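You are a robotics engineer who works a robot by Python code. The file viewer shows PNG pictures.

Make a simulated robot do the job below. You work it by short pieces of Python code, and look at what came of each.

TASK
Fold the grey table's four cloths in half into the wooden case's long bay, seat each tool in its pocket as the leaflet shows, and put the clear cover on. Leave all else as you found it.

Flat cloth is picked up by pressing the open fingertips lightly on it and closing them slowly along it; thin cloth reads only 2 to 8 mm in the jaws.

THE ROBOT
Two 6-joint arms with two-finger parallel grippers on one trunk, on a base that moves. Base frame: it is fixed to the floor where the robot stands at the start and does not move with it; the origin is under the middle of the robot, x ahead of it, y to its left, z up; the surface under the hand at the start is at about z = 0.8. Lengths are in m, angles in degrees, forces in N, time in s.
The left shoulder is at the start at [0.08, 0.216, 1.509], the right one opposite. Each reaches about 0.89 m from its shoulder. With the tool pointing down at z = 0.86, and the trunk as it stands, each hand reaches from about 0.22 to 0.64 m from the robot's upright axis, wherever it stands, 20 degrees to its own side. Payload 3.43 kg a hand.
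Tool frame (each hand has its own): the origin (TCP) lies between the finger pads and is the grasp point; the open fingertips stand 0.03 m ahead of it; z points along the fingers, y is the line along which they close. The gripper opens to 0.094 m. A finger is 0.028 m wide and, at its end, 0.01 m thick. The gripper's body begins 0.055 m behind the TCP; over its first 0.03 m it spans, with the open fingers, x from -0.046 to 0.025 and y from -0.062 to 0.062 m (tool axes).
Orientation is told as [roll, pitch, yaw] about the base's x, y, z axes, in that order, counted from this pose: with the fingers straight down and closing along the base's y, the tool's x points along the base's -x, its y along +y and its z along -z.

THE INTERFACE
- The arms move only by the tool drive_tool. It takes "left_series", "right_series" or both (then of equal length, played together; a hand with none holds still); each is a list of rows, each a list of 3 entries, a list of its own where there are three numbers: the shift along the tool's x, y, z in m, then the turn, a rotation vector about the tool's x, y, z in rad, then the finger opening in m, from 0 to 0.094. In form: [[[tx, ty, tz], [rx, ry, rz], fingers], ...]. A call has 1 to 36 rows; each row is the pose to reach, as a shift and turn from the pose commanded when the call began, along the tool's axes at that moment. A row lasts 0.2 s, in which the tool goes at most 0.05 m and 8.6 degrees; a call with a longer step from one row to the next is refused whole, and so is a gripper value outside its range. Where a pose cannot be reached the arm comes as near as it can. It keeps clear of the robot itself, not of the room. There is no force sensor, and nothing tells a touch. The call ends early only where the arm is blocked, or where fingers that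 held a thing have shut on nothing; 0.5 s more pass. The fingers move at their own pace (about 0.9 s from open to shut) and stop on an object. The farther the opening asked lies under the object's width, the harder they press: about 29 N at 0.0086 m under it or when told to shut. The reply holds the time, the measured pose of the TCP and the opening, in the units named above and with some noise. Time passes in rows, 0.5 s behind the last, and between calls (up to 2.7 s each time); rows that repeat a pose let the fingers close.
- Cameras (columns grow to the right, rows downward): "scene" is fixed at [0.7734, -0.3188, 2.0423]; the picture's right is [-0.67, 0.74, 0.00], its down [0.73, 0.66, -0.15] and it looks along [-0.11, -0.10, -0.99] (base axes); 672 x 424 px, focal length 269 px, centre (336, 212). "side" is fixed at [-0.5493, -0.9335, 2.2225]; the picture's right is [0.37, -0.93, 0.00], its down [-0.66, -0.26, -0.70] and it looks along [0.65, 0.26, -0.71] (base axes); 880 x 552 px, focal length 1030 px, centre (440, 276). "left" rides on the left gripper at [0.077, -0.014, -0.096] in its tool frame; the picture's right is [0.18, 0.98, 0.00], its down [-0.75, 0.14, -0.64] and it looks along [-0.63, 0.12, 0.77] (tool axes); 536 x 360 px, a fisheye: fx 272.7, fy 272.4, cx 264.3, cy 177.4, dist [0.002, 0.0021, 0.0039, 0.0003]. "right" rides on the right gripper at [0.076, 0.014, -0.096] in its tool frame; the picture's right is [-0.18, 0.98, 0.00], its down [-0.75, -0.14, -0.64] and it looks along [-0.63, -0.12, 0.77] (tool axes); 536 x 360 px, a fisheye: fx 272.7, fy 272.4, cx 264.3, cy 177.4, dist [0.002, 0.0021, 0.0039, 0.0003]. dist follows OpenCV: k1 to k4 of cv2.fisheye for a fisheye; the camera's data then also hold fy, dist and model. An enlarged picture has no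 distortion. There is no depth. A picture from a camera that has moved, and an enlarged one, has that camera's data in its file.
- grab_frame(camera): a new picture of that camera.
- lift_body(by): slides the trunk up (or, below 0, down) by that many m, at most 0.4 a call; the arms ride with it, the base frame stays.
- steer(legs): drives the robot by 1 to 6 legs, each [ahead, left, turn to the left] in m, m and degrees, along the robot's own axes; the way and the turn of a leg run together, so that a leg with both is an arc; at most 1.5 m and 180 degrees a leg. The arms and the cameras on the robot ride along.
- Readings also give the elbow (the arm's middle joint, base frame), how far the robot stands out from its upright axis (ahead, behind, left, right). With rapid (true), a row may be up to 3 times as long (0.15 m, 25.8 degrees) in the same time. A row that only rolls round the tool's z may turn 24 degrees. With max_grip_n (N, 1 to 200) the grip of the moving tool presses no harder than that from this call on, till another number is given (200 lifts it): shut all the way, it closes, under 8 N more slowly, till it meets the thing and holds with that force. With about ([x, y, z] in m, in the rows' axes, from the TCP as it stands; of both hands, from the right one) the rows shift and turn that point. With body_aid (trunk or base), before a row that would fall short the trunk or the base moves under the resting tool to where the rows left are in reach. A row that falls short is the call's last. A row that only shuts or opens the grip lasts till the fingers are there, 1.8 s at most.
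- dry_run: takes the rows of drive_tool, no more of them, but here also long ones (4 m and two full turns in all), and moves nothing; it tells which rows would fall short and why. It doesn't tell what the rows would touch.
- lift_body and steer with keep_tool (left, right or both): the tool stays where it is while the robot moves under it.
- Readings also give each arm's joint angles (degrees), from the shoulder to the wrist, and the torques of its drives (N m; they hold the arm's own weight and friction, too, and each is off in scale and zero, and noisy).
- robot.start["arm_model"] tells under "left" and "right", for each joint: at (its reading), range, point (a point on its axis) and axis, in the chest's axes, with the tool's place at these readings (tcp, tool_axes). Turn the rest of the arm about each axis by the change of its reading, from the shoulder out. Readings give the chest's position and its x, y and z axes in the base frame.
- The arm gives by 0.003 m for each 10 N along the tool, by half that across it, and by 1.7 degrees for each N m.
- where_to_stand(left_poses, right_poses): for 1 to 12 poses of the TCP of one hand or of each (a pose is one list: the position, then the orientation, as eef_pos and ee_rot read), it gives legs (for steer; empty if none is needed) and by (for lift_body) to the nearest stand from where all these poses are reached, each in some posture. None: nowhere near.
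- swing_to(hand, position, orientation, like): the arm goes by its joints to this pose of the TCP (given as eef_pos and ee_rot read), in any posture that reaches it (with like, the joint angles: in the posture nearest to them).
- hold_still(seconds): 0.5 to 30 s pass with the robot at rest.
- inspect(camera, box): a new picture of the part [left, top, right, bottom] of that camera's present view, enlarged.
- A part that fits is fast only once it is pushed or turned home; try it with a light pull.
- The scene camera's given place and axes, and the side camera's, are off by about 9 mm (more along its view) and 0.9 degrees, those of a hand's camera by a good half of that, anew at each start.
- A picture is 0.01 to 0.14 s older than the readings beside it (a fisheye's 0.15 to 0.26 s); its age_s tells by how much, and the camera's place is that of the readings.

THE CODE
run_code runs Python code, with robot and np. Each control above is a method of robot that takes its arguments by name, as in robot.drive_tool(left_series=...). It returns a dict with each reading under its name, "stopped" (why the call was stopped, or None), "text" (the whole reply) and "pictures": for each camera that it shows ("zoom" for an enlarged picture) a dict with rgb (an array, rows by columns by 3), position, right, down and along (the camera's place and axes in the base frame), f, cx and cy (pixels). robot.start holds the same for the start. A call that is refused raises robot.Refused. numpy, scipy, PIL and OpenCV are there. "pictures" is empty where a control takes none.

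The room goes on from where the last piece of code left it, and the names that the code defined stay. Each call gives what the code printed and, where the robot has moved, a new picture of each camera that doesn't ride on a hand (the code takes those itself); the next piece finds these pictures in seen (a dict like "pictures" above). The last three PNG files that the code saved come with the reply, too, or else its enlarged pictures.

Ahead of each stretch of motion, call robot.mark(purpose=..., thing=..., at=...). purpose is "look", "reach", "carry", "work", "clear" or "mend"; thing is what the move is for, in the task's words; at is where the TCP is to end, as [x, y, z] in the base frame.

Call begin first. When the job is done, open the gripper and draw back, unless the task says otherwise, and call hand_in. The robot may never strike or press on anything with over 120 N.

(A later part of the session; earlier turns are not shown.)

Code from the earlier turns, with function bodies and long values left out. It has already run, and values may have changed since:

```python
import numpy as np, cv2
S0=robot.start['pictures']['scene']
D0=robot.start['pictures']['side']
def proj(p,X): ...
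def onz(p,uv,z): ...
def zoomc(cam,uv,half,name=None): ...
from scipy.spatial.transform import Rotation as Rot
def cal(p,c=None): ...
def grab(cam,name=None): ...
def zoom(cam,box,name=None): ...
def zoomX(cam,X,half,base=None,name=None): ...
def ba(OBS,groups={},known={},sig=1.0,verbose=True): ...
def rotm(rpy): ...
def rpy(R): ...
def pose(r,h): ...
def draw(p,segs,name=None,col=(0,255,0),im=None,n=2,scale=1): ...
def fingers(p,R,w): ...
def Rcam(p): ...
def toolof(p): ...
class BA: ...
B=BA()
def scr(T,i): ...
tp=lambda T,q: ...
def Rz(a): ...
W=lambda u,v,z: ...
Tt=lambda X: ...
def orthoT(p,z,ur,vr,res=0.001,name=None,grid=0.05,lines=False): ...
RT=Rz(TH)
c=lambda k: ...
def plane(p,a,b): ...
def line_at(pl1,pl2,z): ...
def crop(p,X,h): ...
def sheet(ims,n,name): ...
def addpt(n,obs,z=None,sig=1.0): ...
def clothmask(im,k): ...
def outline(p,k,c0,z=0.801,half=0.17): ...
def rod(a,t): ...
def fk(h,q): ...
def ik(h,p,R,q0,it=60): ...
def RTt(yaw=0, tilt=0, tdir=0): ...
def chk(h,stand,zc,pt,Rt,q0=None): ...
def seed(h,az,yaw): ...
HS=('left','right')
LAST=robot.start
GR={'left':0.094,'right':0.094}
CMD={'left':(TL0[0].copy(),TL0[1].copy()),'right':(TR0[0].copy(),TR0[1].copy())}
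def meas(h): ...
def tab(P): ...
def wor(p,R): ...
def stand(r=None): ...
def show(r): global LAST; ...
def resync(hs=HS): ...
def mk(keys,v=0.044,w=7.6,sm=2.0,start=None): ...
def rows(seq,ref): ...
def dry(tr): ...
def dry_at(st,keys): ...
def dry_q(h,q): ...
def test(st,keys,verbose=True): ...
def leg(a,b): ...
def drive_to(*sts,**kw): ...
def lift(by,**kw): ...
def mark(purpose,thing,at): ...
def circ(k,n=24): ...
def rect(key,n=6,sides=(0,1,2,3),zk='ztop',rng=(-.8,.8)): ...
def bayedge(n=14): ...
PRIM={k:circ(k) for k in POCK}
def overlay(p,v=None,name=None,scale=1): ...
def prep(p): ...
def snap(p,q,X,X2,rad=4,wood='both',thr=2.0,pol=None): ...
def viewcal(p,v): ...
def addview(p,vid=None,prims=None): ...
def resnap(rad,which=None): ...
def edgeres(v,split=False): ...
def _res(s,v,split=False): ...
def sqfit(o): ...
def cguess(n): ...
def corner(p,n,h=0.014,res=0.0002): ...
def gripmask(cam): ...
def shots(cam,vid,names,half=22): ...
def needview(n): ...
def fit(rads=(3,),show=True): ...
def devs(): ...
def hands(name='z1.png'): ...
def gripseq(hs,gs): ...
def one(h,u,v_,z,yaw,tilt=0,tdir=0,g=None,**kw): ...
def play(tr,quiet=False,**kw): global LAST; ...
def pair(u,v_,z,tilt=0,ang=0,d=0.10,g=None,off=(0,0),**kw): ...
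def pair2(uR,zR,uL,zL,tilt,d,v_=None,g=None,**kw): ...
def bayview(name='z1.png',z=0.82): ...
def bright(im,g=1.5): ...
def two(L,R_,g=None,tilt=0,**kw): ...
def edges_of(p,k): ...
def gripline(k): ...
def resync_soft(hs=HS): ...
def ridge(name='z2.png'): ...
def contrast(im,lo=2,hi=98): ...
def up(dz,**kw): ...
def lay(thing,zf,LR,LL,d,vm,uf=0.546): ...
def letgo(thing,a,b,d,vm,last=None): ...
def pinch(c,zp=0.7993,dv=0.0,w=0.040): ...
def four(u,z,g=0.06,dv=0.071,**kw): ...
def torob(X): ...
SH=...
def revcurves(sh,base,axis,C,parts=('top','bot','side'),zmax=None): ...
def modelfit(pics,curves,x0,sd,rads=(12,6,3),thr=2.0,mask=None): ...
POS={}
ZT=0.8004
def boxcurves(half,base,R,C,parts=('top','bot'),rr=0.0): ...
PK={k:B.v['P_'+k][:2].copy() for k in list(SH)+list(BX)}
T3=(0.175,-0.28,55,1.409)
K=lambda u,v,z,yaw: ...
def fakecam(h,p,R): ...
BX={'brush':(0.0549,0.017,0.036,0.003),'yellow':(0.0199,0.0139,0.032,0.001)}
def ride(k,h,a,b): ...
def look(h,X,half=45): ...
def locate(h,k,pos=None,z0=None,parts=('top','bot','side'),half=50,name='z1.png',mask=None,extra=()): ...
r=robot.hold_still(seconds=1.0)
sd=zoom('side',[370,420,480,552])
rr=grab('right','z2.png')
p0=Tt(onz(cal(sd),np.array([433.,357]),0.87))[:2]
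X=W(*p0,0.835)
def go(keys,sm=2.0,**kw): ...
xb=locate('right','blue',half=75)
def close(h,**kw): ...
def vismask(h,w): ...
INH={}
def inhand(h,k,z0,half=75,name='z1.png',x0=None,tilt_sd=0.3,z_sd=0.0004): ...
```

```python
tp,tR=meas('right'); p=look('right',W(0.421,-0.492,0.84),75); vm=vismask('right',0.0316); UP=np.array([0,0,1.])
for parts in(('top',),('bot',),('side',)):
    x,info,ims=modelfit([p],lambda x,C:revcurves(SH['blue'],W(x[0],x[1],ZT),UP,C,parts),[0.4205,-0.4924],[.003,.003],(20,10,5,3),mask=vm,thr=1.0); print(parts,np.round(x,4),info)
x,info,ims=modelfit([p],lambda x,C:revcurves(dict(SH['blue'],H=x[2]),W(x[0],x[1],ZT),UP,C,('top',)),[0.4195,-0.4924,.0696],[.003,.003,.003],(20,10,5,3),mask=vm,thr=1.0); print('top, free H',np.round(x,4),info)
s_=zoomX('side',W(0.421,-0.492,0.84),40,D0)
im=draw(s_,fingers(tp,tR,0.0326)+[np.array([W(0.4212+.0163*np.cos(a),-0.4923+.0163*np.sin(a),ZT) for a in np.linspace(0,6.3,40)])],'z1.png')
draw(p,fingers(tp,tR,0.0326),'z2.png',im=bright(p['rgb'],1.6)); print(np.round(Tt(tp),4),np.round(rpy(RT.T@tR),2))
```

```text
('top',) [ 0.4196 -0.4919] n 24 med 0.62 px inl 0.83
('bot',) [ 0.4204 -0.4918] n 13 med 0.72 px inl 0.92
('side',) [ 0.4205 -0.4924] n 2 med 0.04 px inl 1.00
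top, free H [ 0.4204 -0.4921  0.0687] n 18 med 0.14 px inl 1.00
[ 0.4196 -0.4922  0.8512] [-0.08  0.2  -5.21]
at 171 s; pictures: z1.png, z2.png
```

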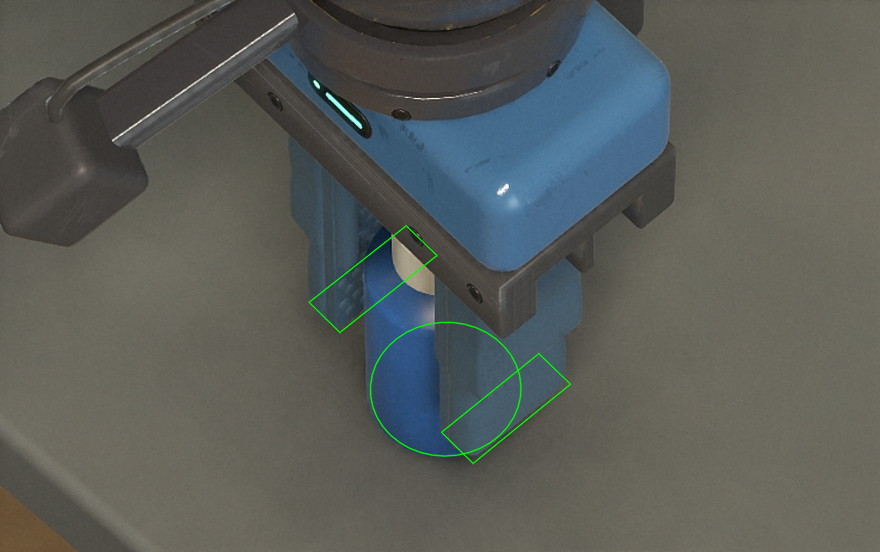

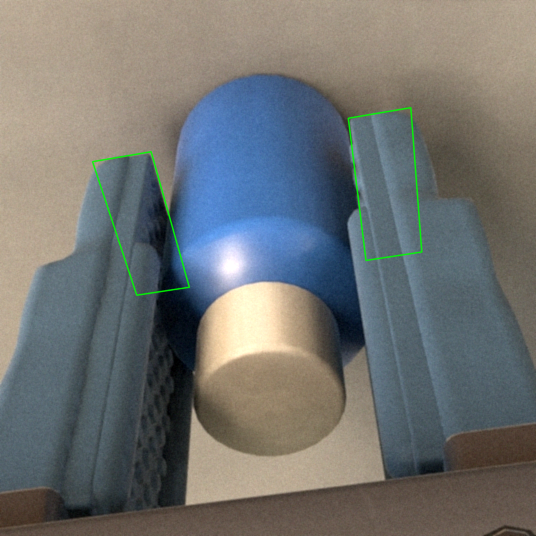

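```python
def inhand(h,k,z0=None,half=75,name='z1.png',parts=('top','bot','side')):
    """where the held round tool sits in the tool frame; z0: height of its foot now (None: as last found)"""
    tp,tR=meas(h)
    if z0 is not None: b0=np.array([0,0,((np.r_[tp[:2],z0]-tp)@tR)[2]]); a0=tR.T@UP
    else: b0,a0=INH[k]
    p=look(h,tp+tR@(b0+a0*SH[k]['H']*0.5),half)
    cv=lambda x,C:revcurves(dict(SH[k],H=x[2]),tp+tR@np.array([x[0],x[1],b0[2]]),tR@a0,C,parts)
    x,info,ims=modelfit([p],cv,[b0[0],b0[1],SH[k]['H']],[.003,.001,.001],(20,10,5,3),mask=vismask(h,LAST[h+'_grip_width']),thr=1.0)
    if name: sheet(ims,1,name)
    INH[k]=(np.array([x[0],x[1],b0[2]]),a0); print(k,'in hand mm',np.round(INH[k][0]*1000,2),'H',round(x[2],4),info); return x
SH['blue']['H']=0.069
inhand('right','blue',ZT,name=None)
def hold(h,k,u,v_,zb,yaw,g=None,**kw):
    """pose that puts the held thing's foot at (u,v,zb), upright"""
    b,a=INH[k][:2]; R=RTt(yaw); ax=np.cross(R@a,UP); R=Rot.from_rotvec(ax).as_matrix()@R
    d=dict(kw); d[h]=(np.array([u,v_,zb])-R@b,R,g); return d
def arcpath(a,b,pr,n=8):
    L=leg(a,b); th=np.radians(L[2]); out=[]
    for s in np.linspace(0,1,n):
        t=th*s; V=np.eye(2)*s if abs(th)<1e-4 else np.array([[np.sin(t),-(1-np.cos(t))],[1-np.cos(t),np.sin(t)]])/th
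        o=np.array(a[:2])+Rz(np.radians(a[2]))[:2,:2]@V@np.array(L[:2]); out.append(o+Rz(np.radians(a[2])+t)[:2,:2]@np.array(pr))
    return np.round(out,3)
print(arcpath(stand(),T3,(0.444,-0.289)).tolist(),arcpath(stand(),T3,(0.613,0)).tolist(),arcpath(stand(),T3,(0,0)).tolist())
mark('carry','blue bottle',(*PK['blue'],0.877))
pre=ride(hold('right','blue',*PK['blue'],0.866,50),'right',stand(),T3)
p0=tab(CMD['right'])
go([{'right':(p0[0]+[0,0,0.05],p0[1],None),'v':0.03},pre])
drive_to(T3); hands('z2.png');
```

```text
blue in hand mm [-1.09  0.21 50.75] H 0.0686 n 33 med 0.37 px inl 0.91
[[0.444, -0.285], [0.486, -0.271], [0.526, -0.251], [0.563, -0.225], [0.596, -0.195], [0.625, -0.161], [0.648, -0.123], [0.666, -0.082]] [[0.615, 0.003], [0.616, 0.038], [0.613, 0.073], [0.604, 0.107], [0.591, 0.139], [0.573, 0.17], [0.552, 0.198], [0.527, 0.222]] [[0.002, 0.008], [0.009, -0.042], [0.022, -0.09], [0.041, -0.136], [0.067, -0.178], [0.098, -0.217], [0.134, -0.251], [0.175, -0.28]]
t 173.3 stopped None stand [ 0.002  0.008 -0.486  1.409]
  left [ 0.6159 -0.0014  1.0032] [ -0.2   0.2 -55.4] grip 0.0495 err [ 0.6 -0.4 -1.2] q [-22.3, 40.3, 0.0, 65.7, 0.1, -106.3, -32.6]
  right [ 0.4432 -0.2833  0.9176] [-0.1  0.6 -5.8] grip 0.0316 err [0.6 0.4 0.8] q [11.1, 3.9, 0.0, 106.0, -0.2, -110.4, -5.9]
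t 176.4 stopped None stand [ 0.17  -0.275 54.748  1.409]
  left [0.5278 0.2233 1.0033] [-0.3  0.1 -0.2] grip 0.0495 err [ 0.3 -0.3 -0.6] q [-22.3, 40.3, 0.0, 65.7, 0.1, -106.3, -32.6]
  right [ 0.6614 -0.08    0.9179] [-0.1  0.6 49.5] grip 0.0316 err [ 0.3 -0.4  0.1] q [11.2, 3.8, 0.0, 106.0, -0.1, -110.4, -6.0]
at 176 s; pictures: scene, side, z2.png
```

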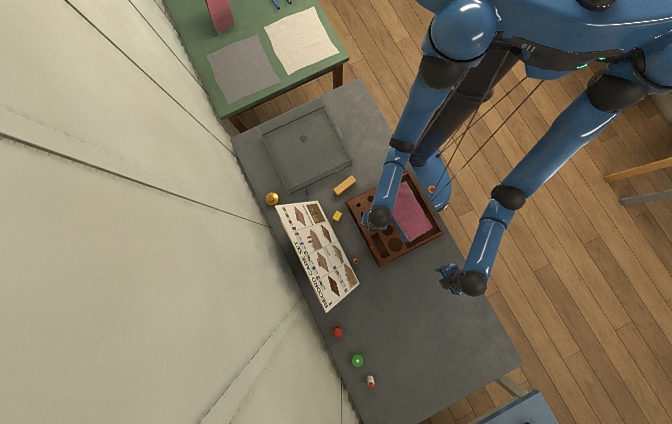

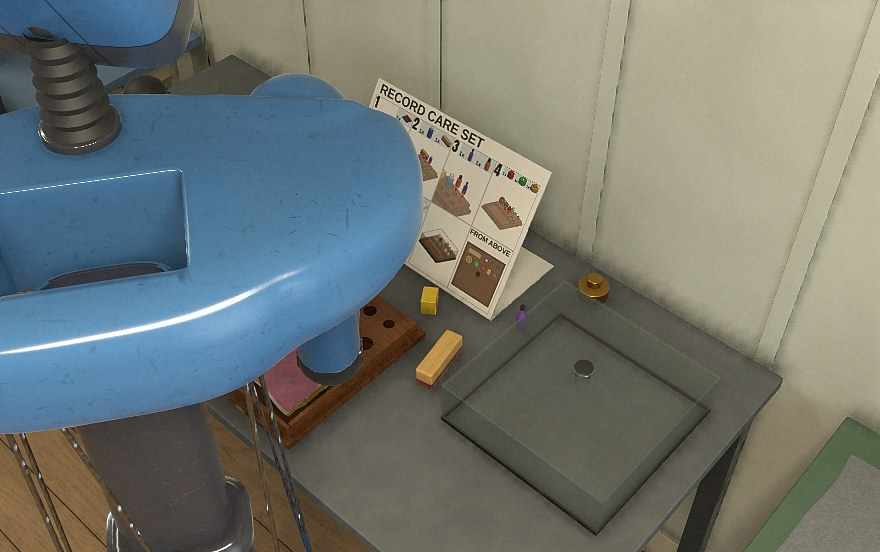

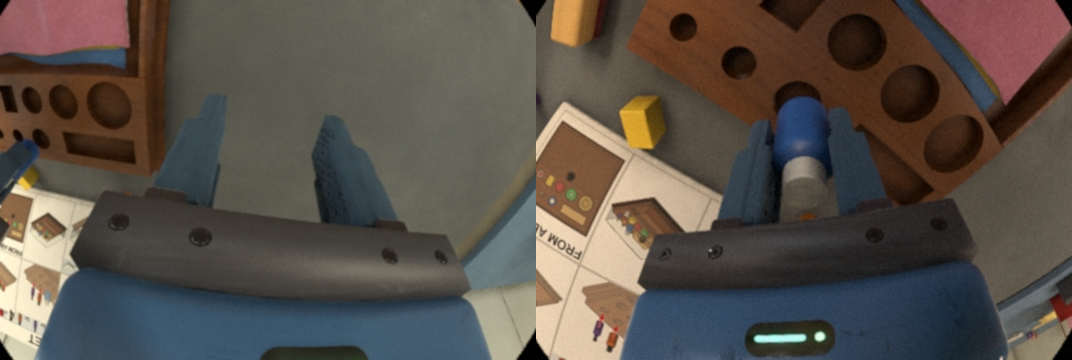

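```python
def casefit(p,prims,mask=None,name=None,dz=False,rads=(10,5,3)):
    cen=W(*np.mean([B.v['P_'+k][:2] for k in prims if 'P_'+k in B.v],0),0)
    X0=np.concatenate([PRIM[k](B.v) for k in prims]); X1=np.concatenate([PRIM[k](B.v,0.01) for k in prims])
    def cv(x,C):
        A=Rz(np.radians(x[2])); t=W(x[0],x[1],x[3]); return (X0-cen)@A.T+cen+t,(X1-cen)@A.T+cen+t
    def m(pp,q,X):
        ok=np.ones(len(X),bool) if mask is None else mask(pp,q,X)
        return ok&snap(pp,q,X,cv(np.zeros(4),None)[1]-cv(np.zeros(4),None)[0]+X,4,'both',0)[0]
    x,info,ims=modelfit([p],cv,np.zeros(4),[.003,.003,.2,.001 if dz else 1e-5],rads,mask=m)
    if name: sheet(ims,1,name)
    print('case offset mm',np.round(x[[0,1,3]]*1000,2),'deg',round(x[2],2),info); return x,ims[0]
def foot(h,k):
    tp,tR=meas(h); return Tt(tp+tR@INH[k][0]),np.degrees(Tt(tR@INH[k][1])[:2])
resync()
go([hold('right','blue',*PK['blue'],0.8455,50,v=0.012),hold('right','blue',*PK['blue'],0.8445,50,n=1.5)],sm=1.5)
inhand('right','blue'); f,tl=foot('right','blue'); print('foot',np.round(f,4),'off mm',np.round(1000*(f[:2]-PK['blue']),1),'tilt',np.round(tl,2))
x,i1=casefit(zoom('right',[120,0,400,150]),['blue','orange','purple','red','green'],dz=True)
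pl=zoom('left',[0,70,110,180]); x,i2=casefit(pl,['blue','orange','red','green','brush'])
x,info,ims=modelfit([pl],lambda x,C:revcurves(SH['blue'],W(x[0],x[1],f[2]),UP,C,('bot','side'),zmax=0.02),f[:2],[.002,.002],(6,3)); print('left cam foot',np.round(x,4),info)
sheet([i1,ims[0]],2,'z2.png')
```

```text
t 177.9 stopped None stand [ 0.172 -0.276 54.714  1.409]
  left [0.5296 0.2224 1.0031] [-0.2  0.2 -0.2] grip 0.0495 err [ 2.  -1.1 -0.8] q [-22.3, 40.3, 0.0, 65.7, 0.1, -106.3, -32.6]
  right [ 0.666  -0.0839  0.8949] [ 0.1  0.2 50. ] grip 0.0316 err [ 1.3 -1.3 -0.4] q [12.0, 3.0, 0.0, 102.9, 0.1, -106.1, -7.2]
blue in hand mm [-1.120e+00  1.000e-02  5.075e+01] H 0.0682 n 29 med 0.28 px inl 0.93
foot [ 0.6662 -0.0828  0.8441] off mm [ 1. -1.] tilt [ 0.14 -0.14]
case offset mm [ 0.6  -0.44 -0.33] deg 0.1 n 96 med 0.17 px inl 0.99
case offset mm [ 0.75  0.12 -0.  ] deg 0.02 n 78 med 0.18 px inl 1.00
left cam foot [ 0.6663 -0.0819] n 23 med 0.09 px inl 1.00
at 178 s; pictures: scene, side, z1.png, z2.png
```

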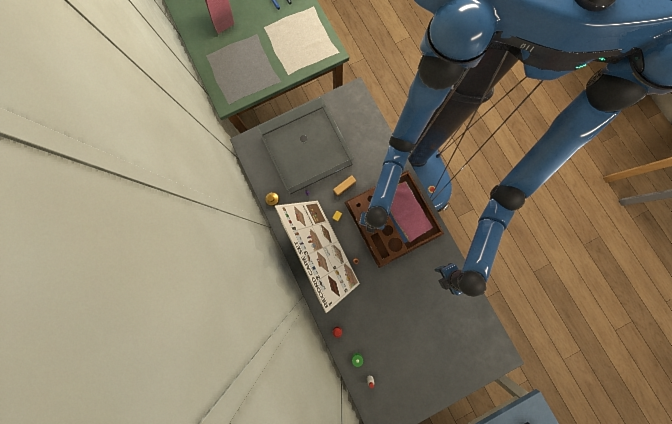

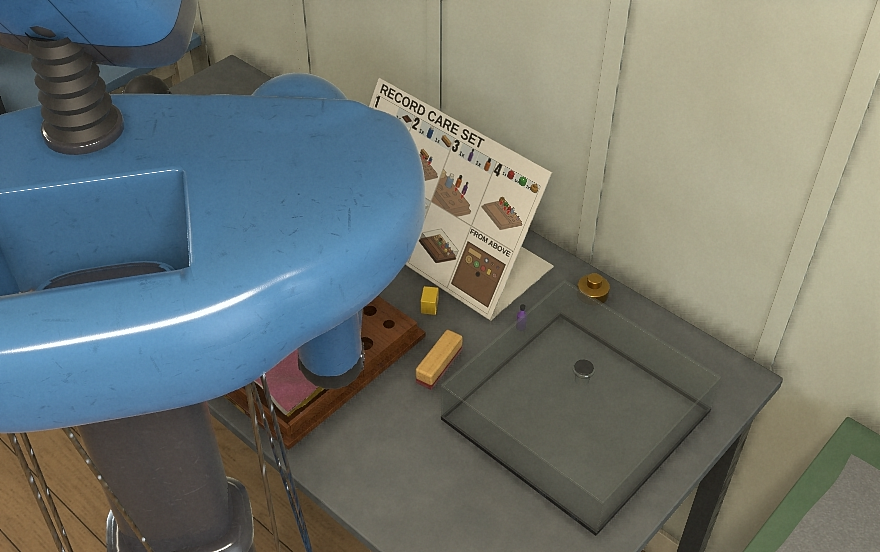

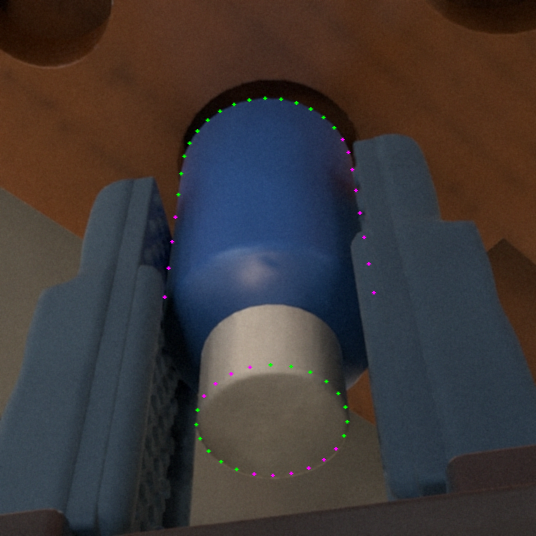

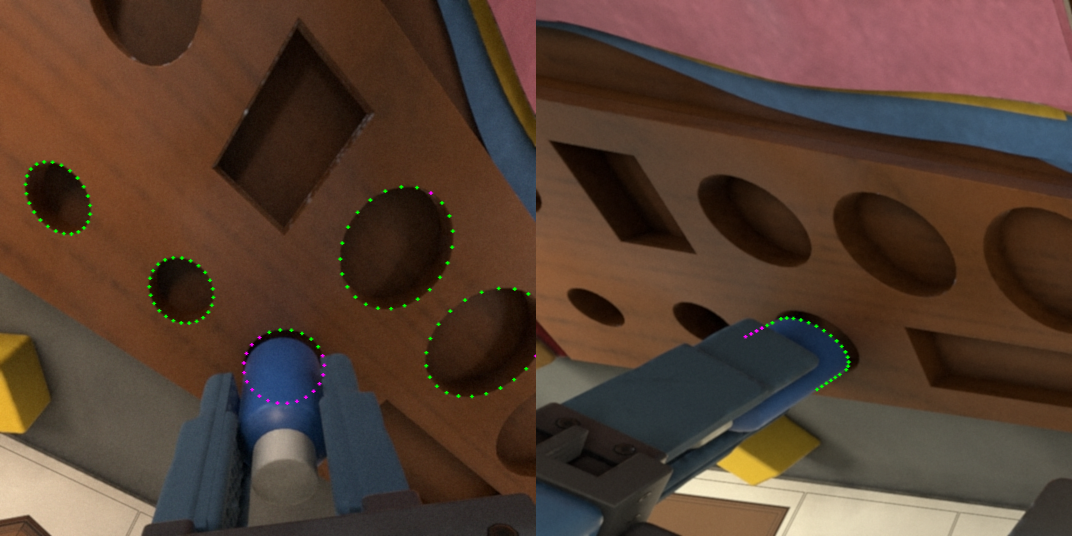

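```python
def rel(h,d,g=None,**kw):
    p,R=tab(CMD[h]); k=dict(kw); k[h]=(p+np.array(d,float),R,g); return k
ZF=0.8264
def insert(h,k,corr,zf=None):
    f,_=foot(h,k); dz=(ZF if zf is None else zf)-f[2]; z0=meas(h)[0][2]
    go([rel(h,[corr[0],corr[1],-0.002],n=1),rel(h,[corr[0],corr[1],dz+0.003],v=0.007),rel(h,[corr[0],corr[1],dz],n=1.2)],sm=1.0)
    f,_=foot(h,k); print('foot now',np.round(f,4),'short by mm',round(1000*(meas(h)[0][2]-z0-dz),2),'tq',LAST[h+'_joint torques']); return f
mark('carry','blue bottle',(*PK['blue'],0.877))
print(LAST['right_joint torques'])
f=insert('right','blue',(-0.0004,0.0004))
sheet([look('right',W(*PK['blue'],0.85),70)['rgb'],zoom('left',[0,90,90,180])['rgb']],2,'z1.png')
```

```text
[0.2, 10.47, 0.08, 7.29, 0.05, -0.08, 0.04]
t 179.4 stopped None stand [ 0.172 -0.276 54.714  1.409]
  left [0.5295 0.2224 1.0032] [-0.2  0.2 -0.2] grip 0.0495 err [ 1.9 -1.2 -0.7] q [-22.3, 40.3, 0.0, 65.7, 0.1, -106.3, -32.6]
  right [ 0.6654 -0.0831  0.8773] [ 0.1  0.2 49.9] grip 0.0316 err [ 1.1 -0.9 -0.3] q [11.8, 2.6, 0.0, 100.1, 0.1, -102.9, -7.1]
foot now [ 0.6658 -0.082   0.8264] short by mm 0.04 tq [-0.36, 10.37, 0.17, 6.82, -0.01, 0.11, 0.1]
at 179 s; pictures: scene, side, z1.png
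```

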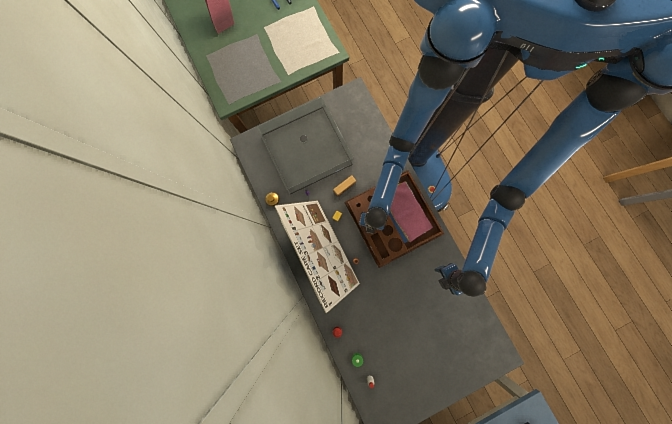

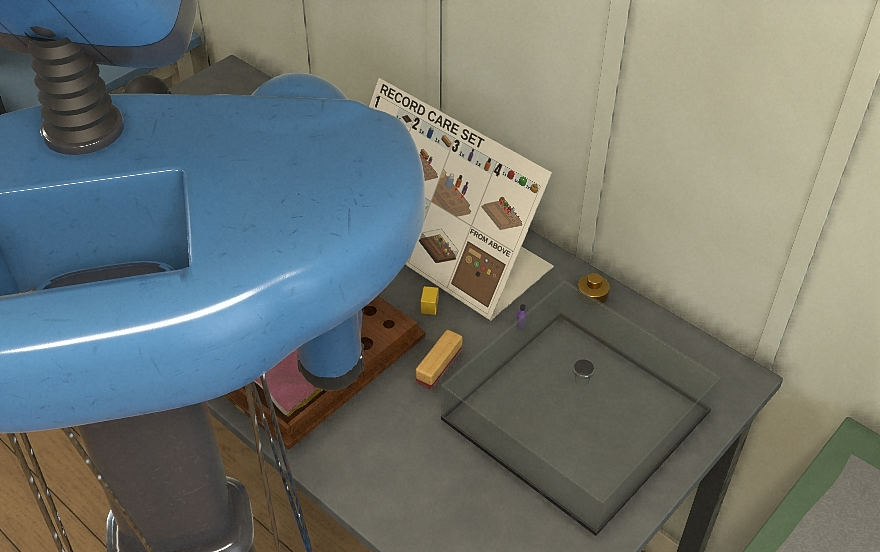

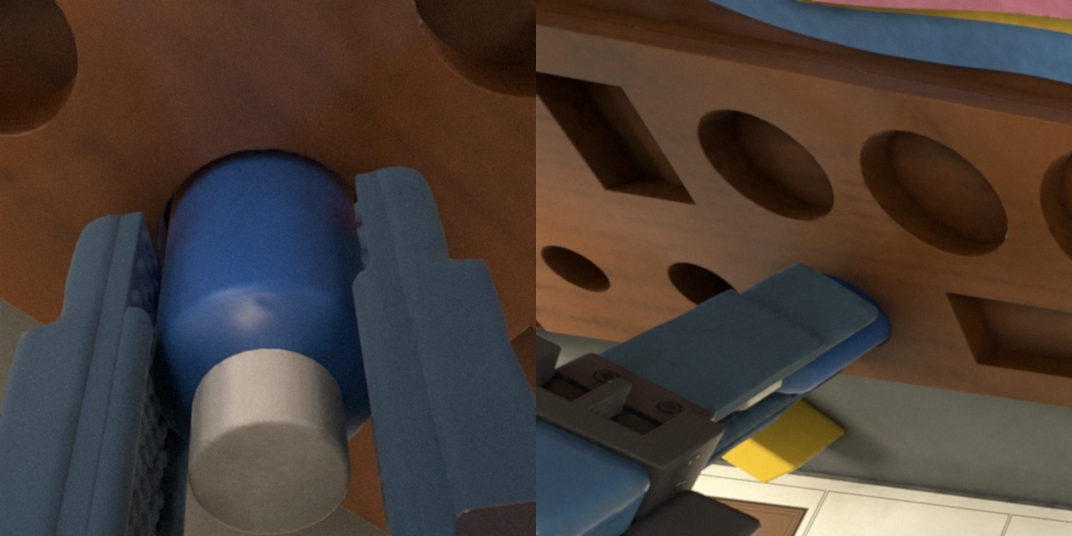

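```python
pl=zoom('left',[15,70,140,135])
for k in('green','brass','red'):
    pk=B.v['P_'+k]
    def cv(x,C,pk=pk):
        d=Tt(C)[:2]-pk[:2]; a0=np.arctan2(-d[1],-d[0]); a=a0+np.linspace(-.9,.9,15)
        f=lambda a:np.c_[pk[0]+0.0007+pk[2]*np.cos(a),pk[1]+pk[2]*np.sin(a),np.full(15,x[0])]@RT.T
        return f(a),f(a+.01)
    x,info,ims=modelfit([pl],cv,[0.8265],[.003],(5,3),thr=0.8); print(k,x,info)
gap=ZF-x[0]
def release(h,w,dz=0.0):
    if dz: tr={h:[rel(h,[0,0,-dz])[h][:2]+(0.0,)]}
    else: tr={h:[]}
    p,R,_=rel(h,[0,0,-dz])[h]; tr[h].append((p,R,w)); GR[h]=w; return tr,(p,R,w)
def leave(h,w,keys,sm=2.0,dz=0.0):
    tr,s=release(h,w,dz); t2=mk(keys,sm=sm,start={hh:(s if hh==h else (*tab(CMD[hh]),GR[hh])) for hh in HS})
    for hh in t2:
        tr[hh]=(tr[h] if hh==h else [(*tab(CMD[hh]),GR[hh])]*(2 if dz else 1))+t2[hh]
    t=dry(tr); assert 'every' in t,t
    return play(tr)
mark('clear','blue bottle',(*PK['blue'],0.94))
pb=POS['brush']
leave('right',0.046,[rel('right',[0,0,0.058],v=0.03),one('right',0.67,-0.16,0.905,38),one('right',pb[0],pb[1],0.868,pb[2],g=0.054),one('right',pb[0],pb[1],0.865,pb[2],n=1.5)])
mark('reach','brush',(pb[0],pb[1],0.848))
hands('z1.png');
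```

```text
green [0.82391783] n 12 med 0.91 px inl 0.75
brass [0.82375888] n 14 med 0.73 px inl 0.86
red [0.82570945] n 13 med 0.29 px inl 0.85
t 182.4 stopped None stand [ 0.172 -0.276 54.714  1.409]
  left [0.5293 0.2226 1.0031] [-0.2  0.2 -0.2] grip 0.0495 err [ 1.7 -1.  -0.8] q [-22.3, 40.3, 0.0, 65.7, 0.1, -106.3, -32.6]
  right [ 0.68   -0.291   0.8951] [-0.   0.2 11.3] grip 0.0534 err [ 0.5 -0.5  0.1] q [45.9, -9.7, 0.0, 116.2, 0.0, -106.7, -2.5]
at 182 s; pictures: scene, side, z1.png
```

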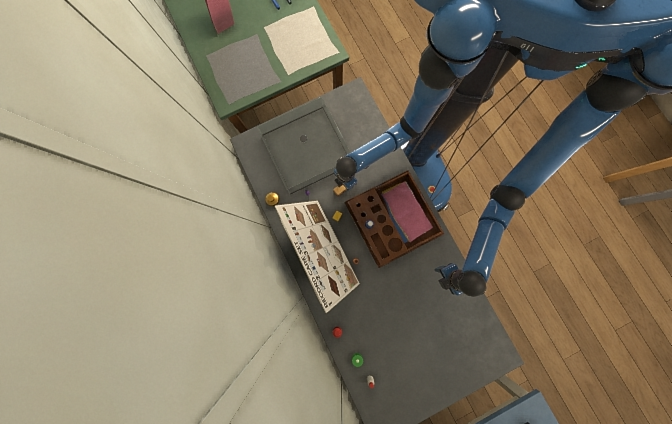

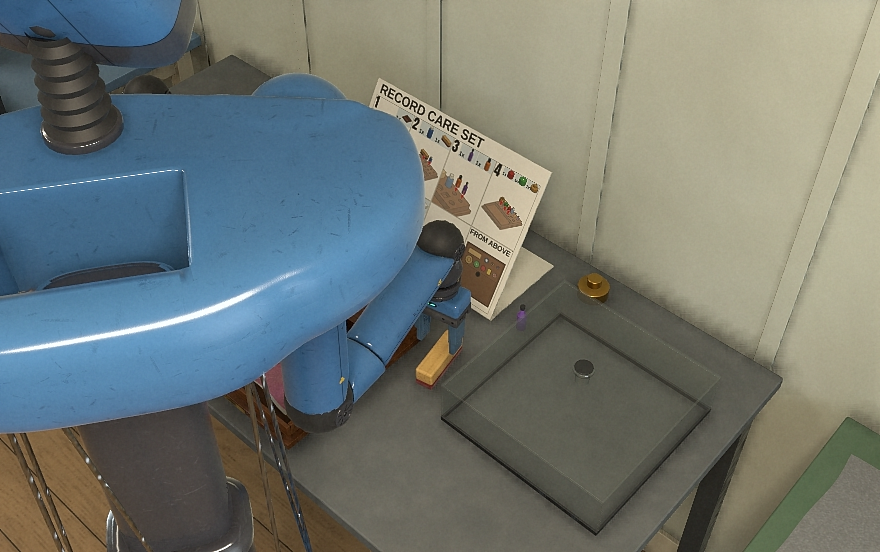

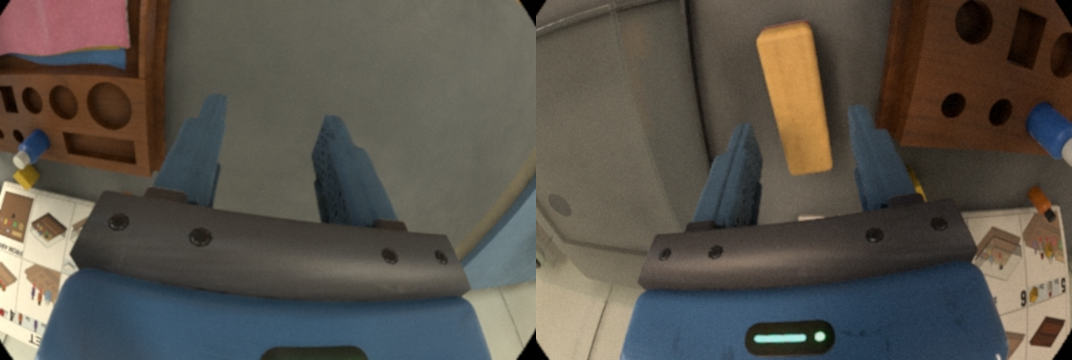

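```python
def boxcurves(half,base,R,C,parts=('top','bot'),rr=0.0,rb=0.0005,ends=(0,1)):
    a,b,H=half; c=(C-base)@R; out=[]; t=np.linspace(-.8,.8,9)
    for ax,(e,o) in enumerate(((a,b),(b,a))):
        if ax not in ends: continue
        for s in(-1,1):
            front=s*c[ax]>e
            if ('bot' if front else 'top') not in parts: continue
            r_=rb if front else rr; cz=r_ if front else H-r_
            d=np.array([s*c[ax]-(e-r_),c[2]-cz]); d/=np.linalg.norm(d); n=np.array([d[1],-d[0]])
            def P(tt):
                q=np.zeros((len(tt),3)); q[:,ax]=s*(e-r_+r_*n[0]); q[:,1-ax]=tt*(o-r_); q[:,2]=cz+r_*n[1]; return base+q@R.T
            out.append((P(t),P(t+.01)))
    return np.concatenate([o[0] for o in out]),np.concatenate([o[1] for o in out])
def locbox(h,k,pics,name='z1.png',w=None,free=False):
    a,b,H,rr=BX[k]
    cv=lambda x,C:boxcurves((x[4],x[5],x[3]),W(x[0],x[1],ZT),RT@Rz(np.radians(x[2])),C,rr=rr)
    x,info,ims=modelfit(pics,cv,[*POS[k],H,a,b],[.003,.003,3,.002,.0003 if free else 1e-5,.0003 if free else 1e-5],(14,7,4,3),mask=vismask(h,w or LAST[h+'_grip_width']))
    sheet(ims,len(ims),name); print(k,np.round(x,4).tolist(),'diff',np.round((x[:3]-POS[k])*[1000,1000,1],2),info); return x
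x=locbox('right','brush',[zoom('right',[190,10,330,185]),zoomX('side',W(*POS['brush'][:2],0.82),45,D0)],free=True)
X=W(*PK['blue'],0.87); pics=[look('right',X,40),look('left',X,40),zoomX('scene',X,22,S0)]
y,info,ims=modelfit(pics,lambda x,C:revcurves(SH['blue'],W(x[0],x[1],x[2]),UP,C,('top',)),[*PK['blue'],0.825],[.002,.002,.003],(8,5,3)); print('blue seated',np.round(y,4),info); sheet(ims,3,'z2.png')
```

```text
brush [0.6778, -0.2928, 11.1683, 0.0412, 0.0522, 0.0165] diff [-1.7  -2.32 -0.18] n 63 med 0.25 px inl 0.84
blue seated [ 0.6656 -0.0808  0.8267] n 41 med 0.61 px inl 0.85
at 182 s; pictures: z1.png
```

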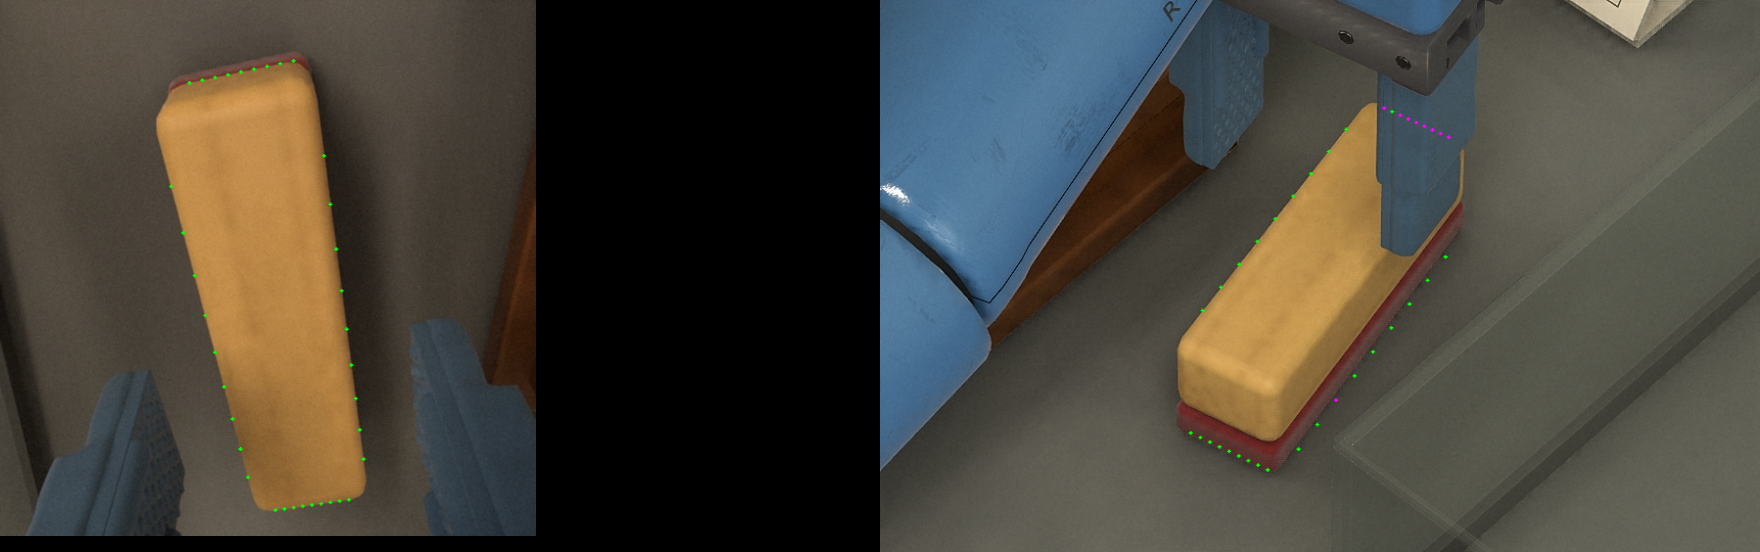

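```python
import inspect as _ins, types
names=['one','rel','hold','go','mk','play','dry','close','insert','leave','inhand','locate','locbox','casefit','foot','modelfit','boxcurves','revcurves','look','zoom','zoomX','grab','meas','resync','resync_soft','mark','lift','drive_to','test','dry_at','chk','ride','arcpath','orthoT','proj','onz','tri','cal','vismask','hands','sheet','draw','crop','tab','stand','devs']
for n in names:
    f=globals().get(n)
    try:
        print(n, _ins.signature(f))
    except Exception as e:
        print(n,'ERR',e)
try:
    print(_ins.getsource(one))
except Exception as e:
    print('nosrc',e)
print(POS); print(SH); print(BX); print(PK); print(INH)
print(tab(), stand())
```

```text
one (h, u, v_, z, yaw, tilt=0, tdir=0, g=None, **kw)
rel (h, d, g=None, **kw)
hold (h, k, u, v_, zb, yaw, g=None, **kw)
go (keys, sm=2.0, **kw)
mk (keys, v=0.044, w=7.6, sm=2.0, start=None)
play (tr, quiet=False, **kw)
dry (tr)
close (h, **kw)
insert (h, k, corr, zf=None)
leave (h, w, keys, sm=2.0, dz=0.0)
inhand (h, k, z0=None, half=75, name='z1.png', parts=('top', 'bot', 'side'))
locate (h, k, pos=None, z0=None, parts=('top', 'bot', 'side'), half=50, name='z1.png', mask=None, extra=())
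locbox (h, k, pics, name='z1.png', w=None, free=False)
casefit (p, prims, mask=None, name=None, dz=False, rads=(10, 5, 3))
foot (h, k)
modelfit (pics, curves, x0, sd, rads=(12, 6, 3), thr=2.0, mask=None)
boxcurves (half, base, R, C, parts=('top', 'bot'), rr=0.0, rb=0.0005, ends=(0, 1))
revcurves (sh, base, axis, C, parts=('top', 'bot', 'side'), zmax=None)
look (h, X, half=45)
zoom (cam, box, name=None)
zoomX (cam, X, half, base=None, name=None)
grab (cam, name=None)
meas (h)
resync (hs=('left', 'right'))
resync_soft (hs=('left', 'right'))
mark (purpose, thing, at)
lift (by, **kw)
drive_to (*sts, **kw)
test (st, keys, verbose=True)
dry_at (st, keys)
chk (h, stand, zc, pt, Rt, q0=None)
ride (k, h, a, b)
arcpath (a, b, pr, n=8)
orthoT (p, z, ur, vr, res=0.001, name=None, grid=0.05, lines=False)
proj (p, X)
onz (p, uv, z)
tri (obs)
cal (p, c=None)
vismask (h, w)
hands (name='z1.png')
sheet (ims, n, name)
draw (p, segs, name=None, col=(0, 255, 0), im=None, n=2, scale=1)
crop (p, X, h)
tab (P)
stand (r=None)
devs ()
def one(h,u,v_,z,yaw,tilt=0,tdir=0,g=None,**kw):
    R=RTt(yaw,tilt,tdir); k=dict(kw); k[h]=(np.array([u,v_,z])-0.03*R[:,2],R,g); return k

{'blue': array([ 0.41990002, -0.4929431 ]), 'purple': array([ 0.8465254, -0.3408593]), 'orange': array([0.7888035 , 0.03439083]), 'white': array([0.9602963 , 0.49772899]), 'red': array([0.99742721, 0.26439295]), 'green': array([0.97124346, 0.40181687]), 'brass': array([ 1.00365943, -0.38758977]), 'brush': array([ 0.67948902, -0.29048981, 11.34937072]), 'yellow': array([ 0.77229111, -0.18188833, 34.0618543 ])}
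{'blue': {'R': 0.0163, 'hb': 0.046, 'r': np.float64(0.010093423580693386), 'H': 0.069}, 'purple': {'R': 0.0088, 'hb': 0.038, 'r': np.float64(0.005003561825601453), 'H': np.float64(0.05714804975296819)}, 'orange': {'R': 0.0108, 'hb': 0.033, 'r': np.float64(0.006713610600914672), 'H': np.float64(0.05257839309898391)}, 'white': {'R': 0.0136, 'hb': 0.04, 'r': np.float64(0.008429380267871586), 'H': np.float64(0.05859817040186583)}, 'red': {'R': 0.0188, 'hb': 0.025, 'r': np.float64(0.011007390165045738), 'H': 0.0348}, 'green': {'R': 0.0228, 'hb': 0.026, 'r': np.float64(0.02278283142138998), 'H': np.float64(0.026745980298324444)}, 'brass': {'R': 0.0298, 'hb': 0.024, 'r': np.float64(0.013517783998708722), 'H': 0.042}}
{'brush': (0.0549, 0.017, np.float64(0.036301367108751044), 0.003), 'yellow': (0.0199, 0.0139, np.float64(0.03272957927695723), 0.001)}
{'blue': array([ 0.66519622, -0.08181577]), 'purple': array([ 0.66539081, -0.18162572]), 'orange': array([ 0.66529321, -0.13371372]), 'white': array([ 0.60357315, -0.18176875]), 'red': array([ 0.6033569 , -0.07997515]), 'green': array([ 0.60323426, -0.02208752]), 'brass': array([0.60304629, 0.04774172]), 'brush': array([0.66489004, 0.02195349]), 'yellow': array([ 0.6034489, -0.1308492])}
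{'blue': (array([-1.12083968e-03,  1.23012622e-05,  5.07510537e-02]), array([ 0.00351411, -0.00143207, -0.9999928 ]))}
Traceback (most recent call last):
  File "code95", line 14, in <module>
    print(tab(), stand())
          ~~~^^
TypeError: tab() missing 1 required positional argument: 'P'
at 182 s; pictures: none, as the robot has not moved
```

```python
pr=grab('right','z1.png'); zr=zoomX('right',W(0.6795,-0.2905,0.82),75,pr,'z2.png')
zs=zoomX('scene',W(0.6795,-0.2905,0.82),25,grab('scene'),'z3.png')
print(tab(meas('right')),tab(CMD['right']))
```

```text
(array([ 0.68003384, -0.29075893,  0.89505043]), array([[-9.80687877e-01, -1.95553335e-01, -3.19082723e-03],
       [-1.95550041e-01,  9.80692841e-01, -1.31650266e-03],
       [ 3.38666791e-03, -6.67111806e-04, -9.99994043e-01]])) (array([ 0.67948902, -0.29048981,  0.895     ]), array([[-9.80445451e-01, -1.96791049e-01, -1.78299545e-18],
       [-1.96791049e-01,  9.80445451e-01, -2.82139058e-19],
       [ 1.80365222e-18,  7.42555900e-20, -1.00000000e+00]]))
at 182 s; pictures: z1.png, z2.png, z3.png
```

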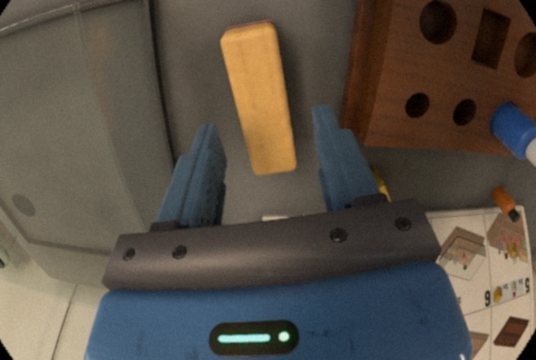

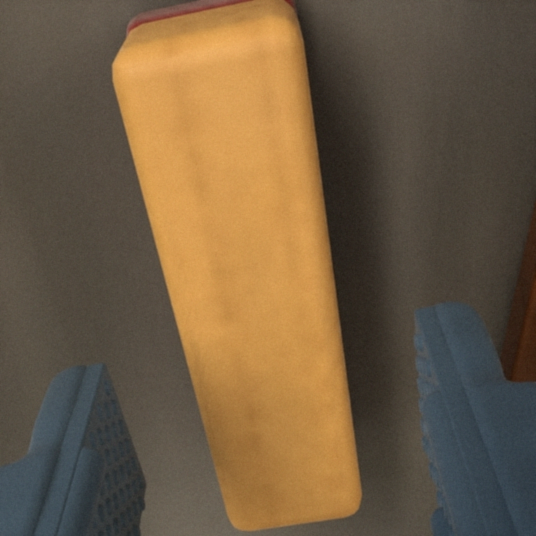

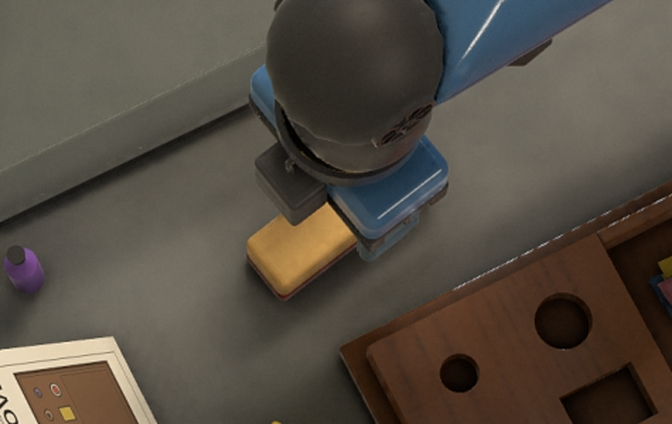

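```python
zr=zoomX('right',W(0.672,-0.292,0.83),95,pr)
zs=zoomX('scene',W(0.70,-0.2865,0.82),14,grab('scene'))
a,b,H,rr=BX['brush']
cv=lambda x,C:boxcurves((x[4],x[5],x[3]),W(x[0],x[1],ZT),RT@Rz(np.radians(x[2])),C,rr=x[6],parts=('top',))
x,info,ims=modelfit([zr,zs],cv,[*POS['brush'],H,a,b,0.004],[.003,.003,3,.002,1e-5,1e-5,.001],(10,6,4,3),mask=vismask('right',0.054))
print(np.round(x,4),info)
sheet(ims,2,'z1.png')
z=zoomX('right',W(0.626,-0.301,0.815),35,pr,'z2.png')
```

```text
Traceback (most recent call last):
  File "code99", line 5, in <module>
    x,info,ims=modelfit([zr,zs],cv,[*POS['brush'],H,a,b,0.004],[.003,.003,3,.002,1e-5,1e-5,.001],(10,6,4,3),mask=vismask('right',0.054))
               ~~~~~~~~^^^^^^^^^^^^^^^^^^^^^^^^^^^^^^^^^^^^^^^^^^^^^^^^^^^^^^^^^^^^^^^^^^^^^^^^^^^^^^^^^^^^^^^^^^^^^^^^^^^^^^^^^^^^^^^^^
  File "code81", line 29, in modelfit
    s=least_squares(f,x,loss='cauchy',f_scale=max(1.0,rad/4),x_scale=sd); x=s.x
  File "code81", line 28, in f
    def f(y): return np.concatenate([(((proj(q,curves(y,q['position'])[0])-uv)*n).sum(1))[ok] for q,(ok,uv,n) in zip(qs,E)]+[(y-x0)/sd])
                                        ~~~~~~~~~~~~~~~~~~~~~~~~~~~~~~~~~~^~~
ValueError: operands could not be broadcast together with shapes (18,2) (27,2)
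at 182 s; pictures: 817_zoom.png, 819_zoom.png
```

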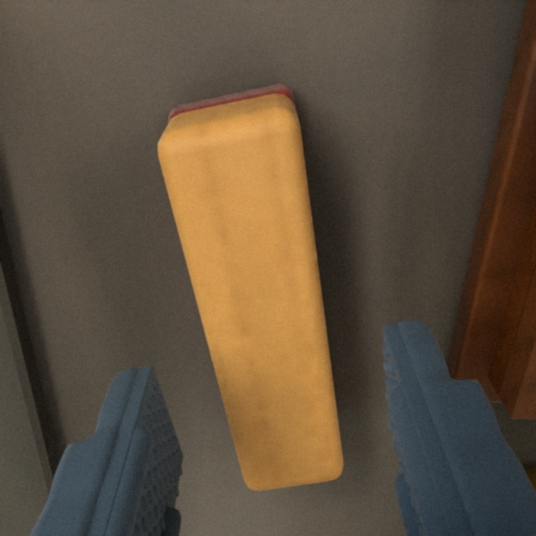

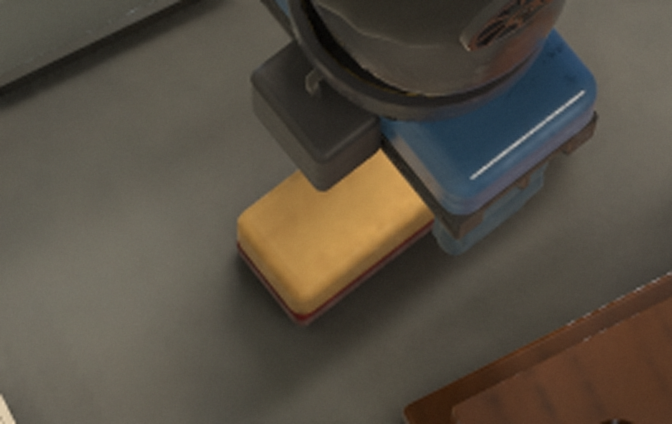

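```python
from scipy.optimize import least_squares
def rays(q,uv):
    uv=np.asarray(uv,float); assert 'dist' not in q or q.get('model')=='pinhole'
    d=np.outer((uv[:,0]-q['cx'])/q['f'],q['right'])+np.outer((uv[:,1]-q['cy'])/q.get('fy',q['f']),q['down'])+q['along']
    return d/np.linalg.norm(d,axis=1)[:,None]
def boxsdf(P,h):
    d=np.abs(P)-h; return np.linalg.norm(np.maximum(d,0),axis=-1)+np.minimum(d.max(-1),0)
def raybox(C,D,h):
    t0=-(D@C); lo=t0-0.12; hi=t0+0.12
    for _ in range(40):
        m1=lo+(hi-lo)*0.382; m2=lo+(hi-lo)*0.618
        f1=boxsdf(C+D*m1[:,None],h); f2=boxsdf(C+D*m2[:,None],h); s=f1<f2
        hi=np.where(s,m2,hi); lo=np.where(s,lo,m1)
    t=(lo+hi)/2; return boxsdf(C+D*t[:,None],h),t,C+D*t[:,None]
def contour(p,score,seed,thr):
    im=cv2.GaussianBlur(np.asarray(p['rgb']).astype(np.float32),(0,0),1.0); s=score(im); m=(s>thr).astype(np.uint8)
    n,lab=cv2.connectedComponents(m); l=lab[int(seed[1]),int(seed[0])]; assert l>0
    m=(lab==l).astype(np.uint8); m=cv2.resize(cv2.GaussianBlur(m.astype(np.float32),(0,0),1.0),None,fx=4,fy=4,interpolation=cv2.INTER_LINEAR)>0.5
    c=max(cv2.findContours(m.astype(np.uint8),cv2.RETR_EXTERNAL,cv2.CHAIN_APPROX_NONE)[0],key=len)[:,0].astype(float)
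    return ((c+0.5)/4-0.5)[::16]
im=np.asarray(zr['rgb']).astype(float)
print(im[300,260],im[300,180],im[300,330],im[100,230],im[92,240],im[120,230],im[470,300],im[500,300])
im=np.asarray(zs['rgb']).astype(float); print(im[240,320],im[240,220],im[300,350])
print([k for k in zr if k!='rgb'], zr.get('model'))
print(type(S0), type(D0))
```

```text
[204. 149.  79.] [83. 73. 65.] [42. 35. 30.] [119.  68.  56.] [100.  76.  67.] [207. 149.  79.] [167. 121.  60.] [91. 82. 70.]
[184. 139.  75.] [99. 95. 84.] [40. 37. 32.]
['position', 'right', 'down', 'along', 'f', 'cx', 'cy', 'age_s', 'cam', '_f', '_wood'] None
<class 'dict'> <class 'dict'>
at 182 s; pictures: none, as the robot has not moved
```

```python
def silpts(p,X,score,thr):
    q=cal(p); c=contour(p,score,proj(q,X),thr); return c
wood=lambda im:np.minimum(im[...,0]-im[...,2],2.2*(im[...,1]-im[...,2]))
def outside(p,c,d=5):
    t=np.roll(c,-1,0)-np.roll(c,1,0); t/=np.linalg.norm(t,axis=1)[:,None]+1e-9; n=np.stack([-t[:,1],t[:,0]],1)
    if ((c-c.mean(0))*n).sum()<0: n=-n
    im=cv2.GaussianBlur(np.asarray(p['rgb']).astype(np.float32),(0,0),1.0); o=c+n*d
    return im[np.clip(o[:,1],0,im.shape[0]-1).astype(int),np.clip(o[:,0],0,im.shape[1]-1).astype(int)]
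cr=silpts(zr,W(0.68,-0.29,0.836),wood,65); cs=silpts(zs,W(0.715,-0.283,0.836),wood,60)
def fitbrush(obs,frame,x0,sd):
    def parts(x):
        base,R=frame(x); H,zw,r,a,b=x[3:8]; out=[]
        for p,c,wt in obs:
            q=cal(p); C=(q['position']-base)@R-[0,0,(H+zw)/2]; D=rays(q,c)@R
            d,t,P=raybox(C,D,np.array([a-r,b-r,(H-zw)/2-r])); out.append(((d-r)/t*q['f'],P,wt))
        return out
    s=least_squares(lambda x:np.concatenate([o[0]*o[2] for o in parts(x)]+[(x-x0)/sd]),x0,x_scale=sd,loss='cauchy',f_scale=1.0)
    ims=[]
    for (p,c,wt),o in zip(obs,parts(s.x)):
        im=np.asarray(p['rgb']).astype(np.uint8).copy()
        for u,e in zip(c,o[0]): cv2.circle(im,(int(u[0]),int(u[1])),1,(0,255,0) if abs(e)<1 else ((255,0,0) if e>0 else (0,0,255)),-1)
        ims.append(im); print('med',np.median(np.abs(o[0])).round(2),len(c))
    return s.x,ims
fr=lambda x:(W(x[0],x[1],ZT),RT@Rz(np.radians(x[2])))
x0=np.array([*POS['brush'],0.036,0.010,0.004,0.0549,0.017])
x,ims=fitbrush([(zr,cr,0.5),(zs,cs,0.15)],fr,x0,np.array([.003,.003,3,.003,.004,.002,.0005,.0003])); print(np.round(x,4)); sheet(ims,2,'z1.png')
x1,ims=fitbrush([(zr,cr,0.5)],fr,x0,np.array([.003,.003,3,.003,.004,.002,.00001,.00001])); print(np.round(x1,4))
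```

```text
med 0.28 239
med 3.26 118
[ 6.7800e-01 -2.9310e-01  1.1333e+01  3.9500e-02  8.8000e-03  4.7000e-03
  5.4000e-02  1.6700e-02]
med 0.23 239
[ 6.79000e-01 -2.93200e-01  1.12585e+01  3.76000e-02  8.20000e-03
  5.20000e-03  5.49000e-02  1.70000e-02]
at 182 s; pictures: z1.png
```

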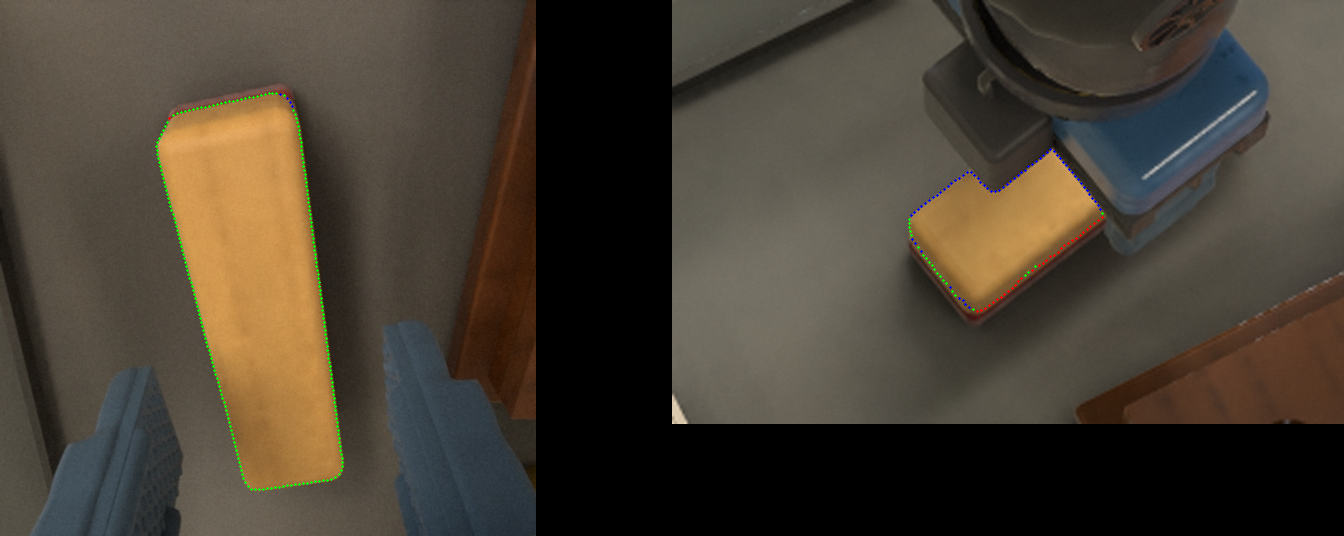

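```python
POS['brush']=np.array([0.6787,-0.2930,11.3])
resync_soft(('right',))
mark('reach','brush',(0.6787,-0.293,0.848))
go([one('right',0.6787,-0.2930,0.845,11.3,g=0.050,v=0.02),one('right',0.6787,-0.2930,0.818,11.3,g=0.046,v=0.016)],sm=1.5)
close('right')
pr2=grab('right'); zr2=zoomX('right',W(0.672,-0.294,0.83),135,pr2,'z1.png')
```

```text
t 183.8 stopped None stand [ 0.172 -0.276 54.714  1.409]
  left [0.5296 0.2224 1.0031] [-0.2  0.2 -0.2] grip 0.0495 err [ 2.  -1.1 -0.8] q [-22.3, 40.3, 0.0, 65.7, 0.1, -106.3, -32.6]
  right [ 0.6794 -0.2931  0.8478] [ 0.  -0.3 11.3] grip 0.0464 err [ 0.7 -0.1 -0.2] q [46.3, -10.9, 0.0, 108.8, 0.1, -97.6, -2.9]
t 185.0 stopped None stand [ 0.172 -0.276 54.709  1.409]
  left [0.5293 0.2222 1.0033] [-0.2  0.2 -0.2] grip 0.0495 err [ 1.8 -1.3 -0.6] q [-22.3, 40.3, 0.0, 65.7, 0.1, -106.3, -32.6]
  right [ 0.6793 -0.2931  0.8476] [ 0.  -0.3 11.3] grip 0.0331 err [ 0.6 -0.1 -0.4] q [46.2, -10.9, 0.0, 108.7, 0.0, -97.5, -2.9]
at 185 s; pictures: scene, side, z1.png
```

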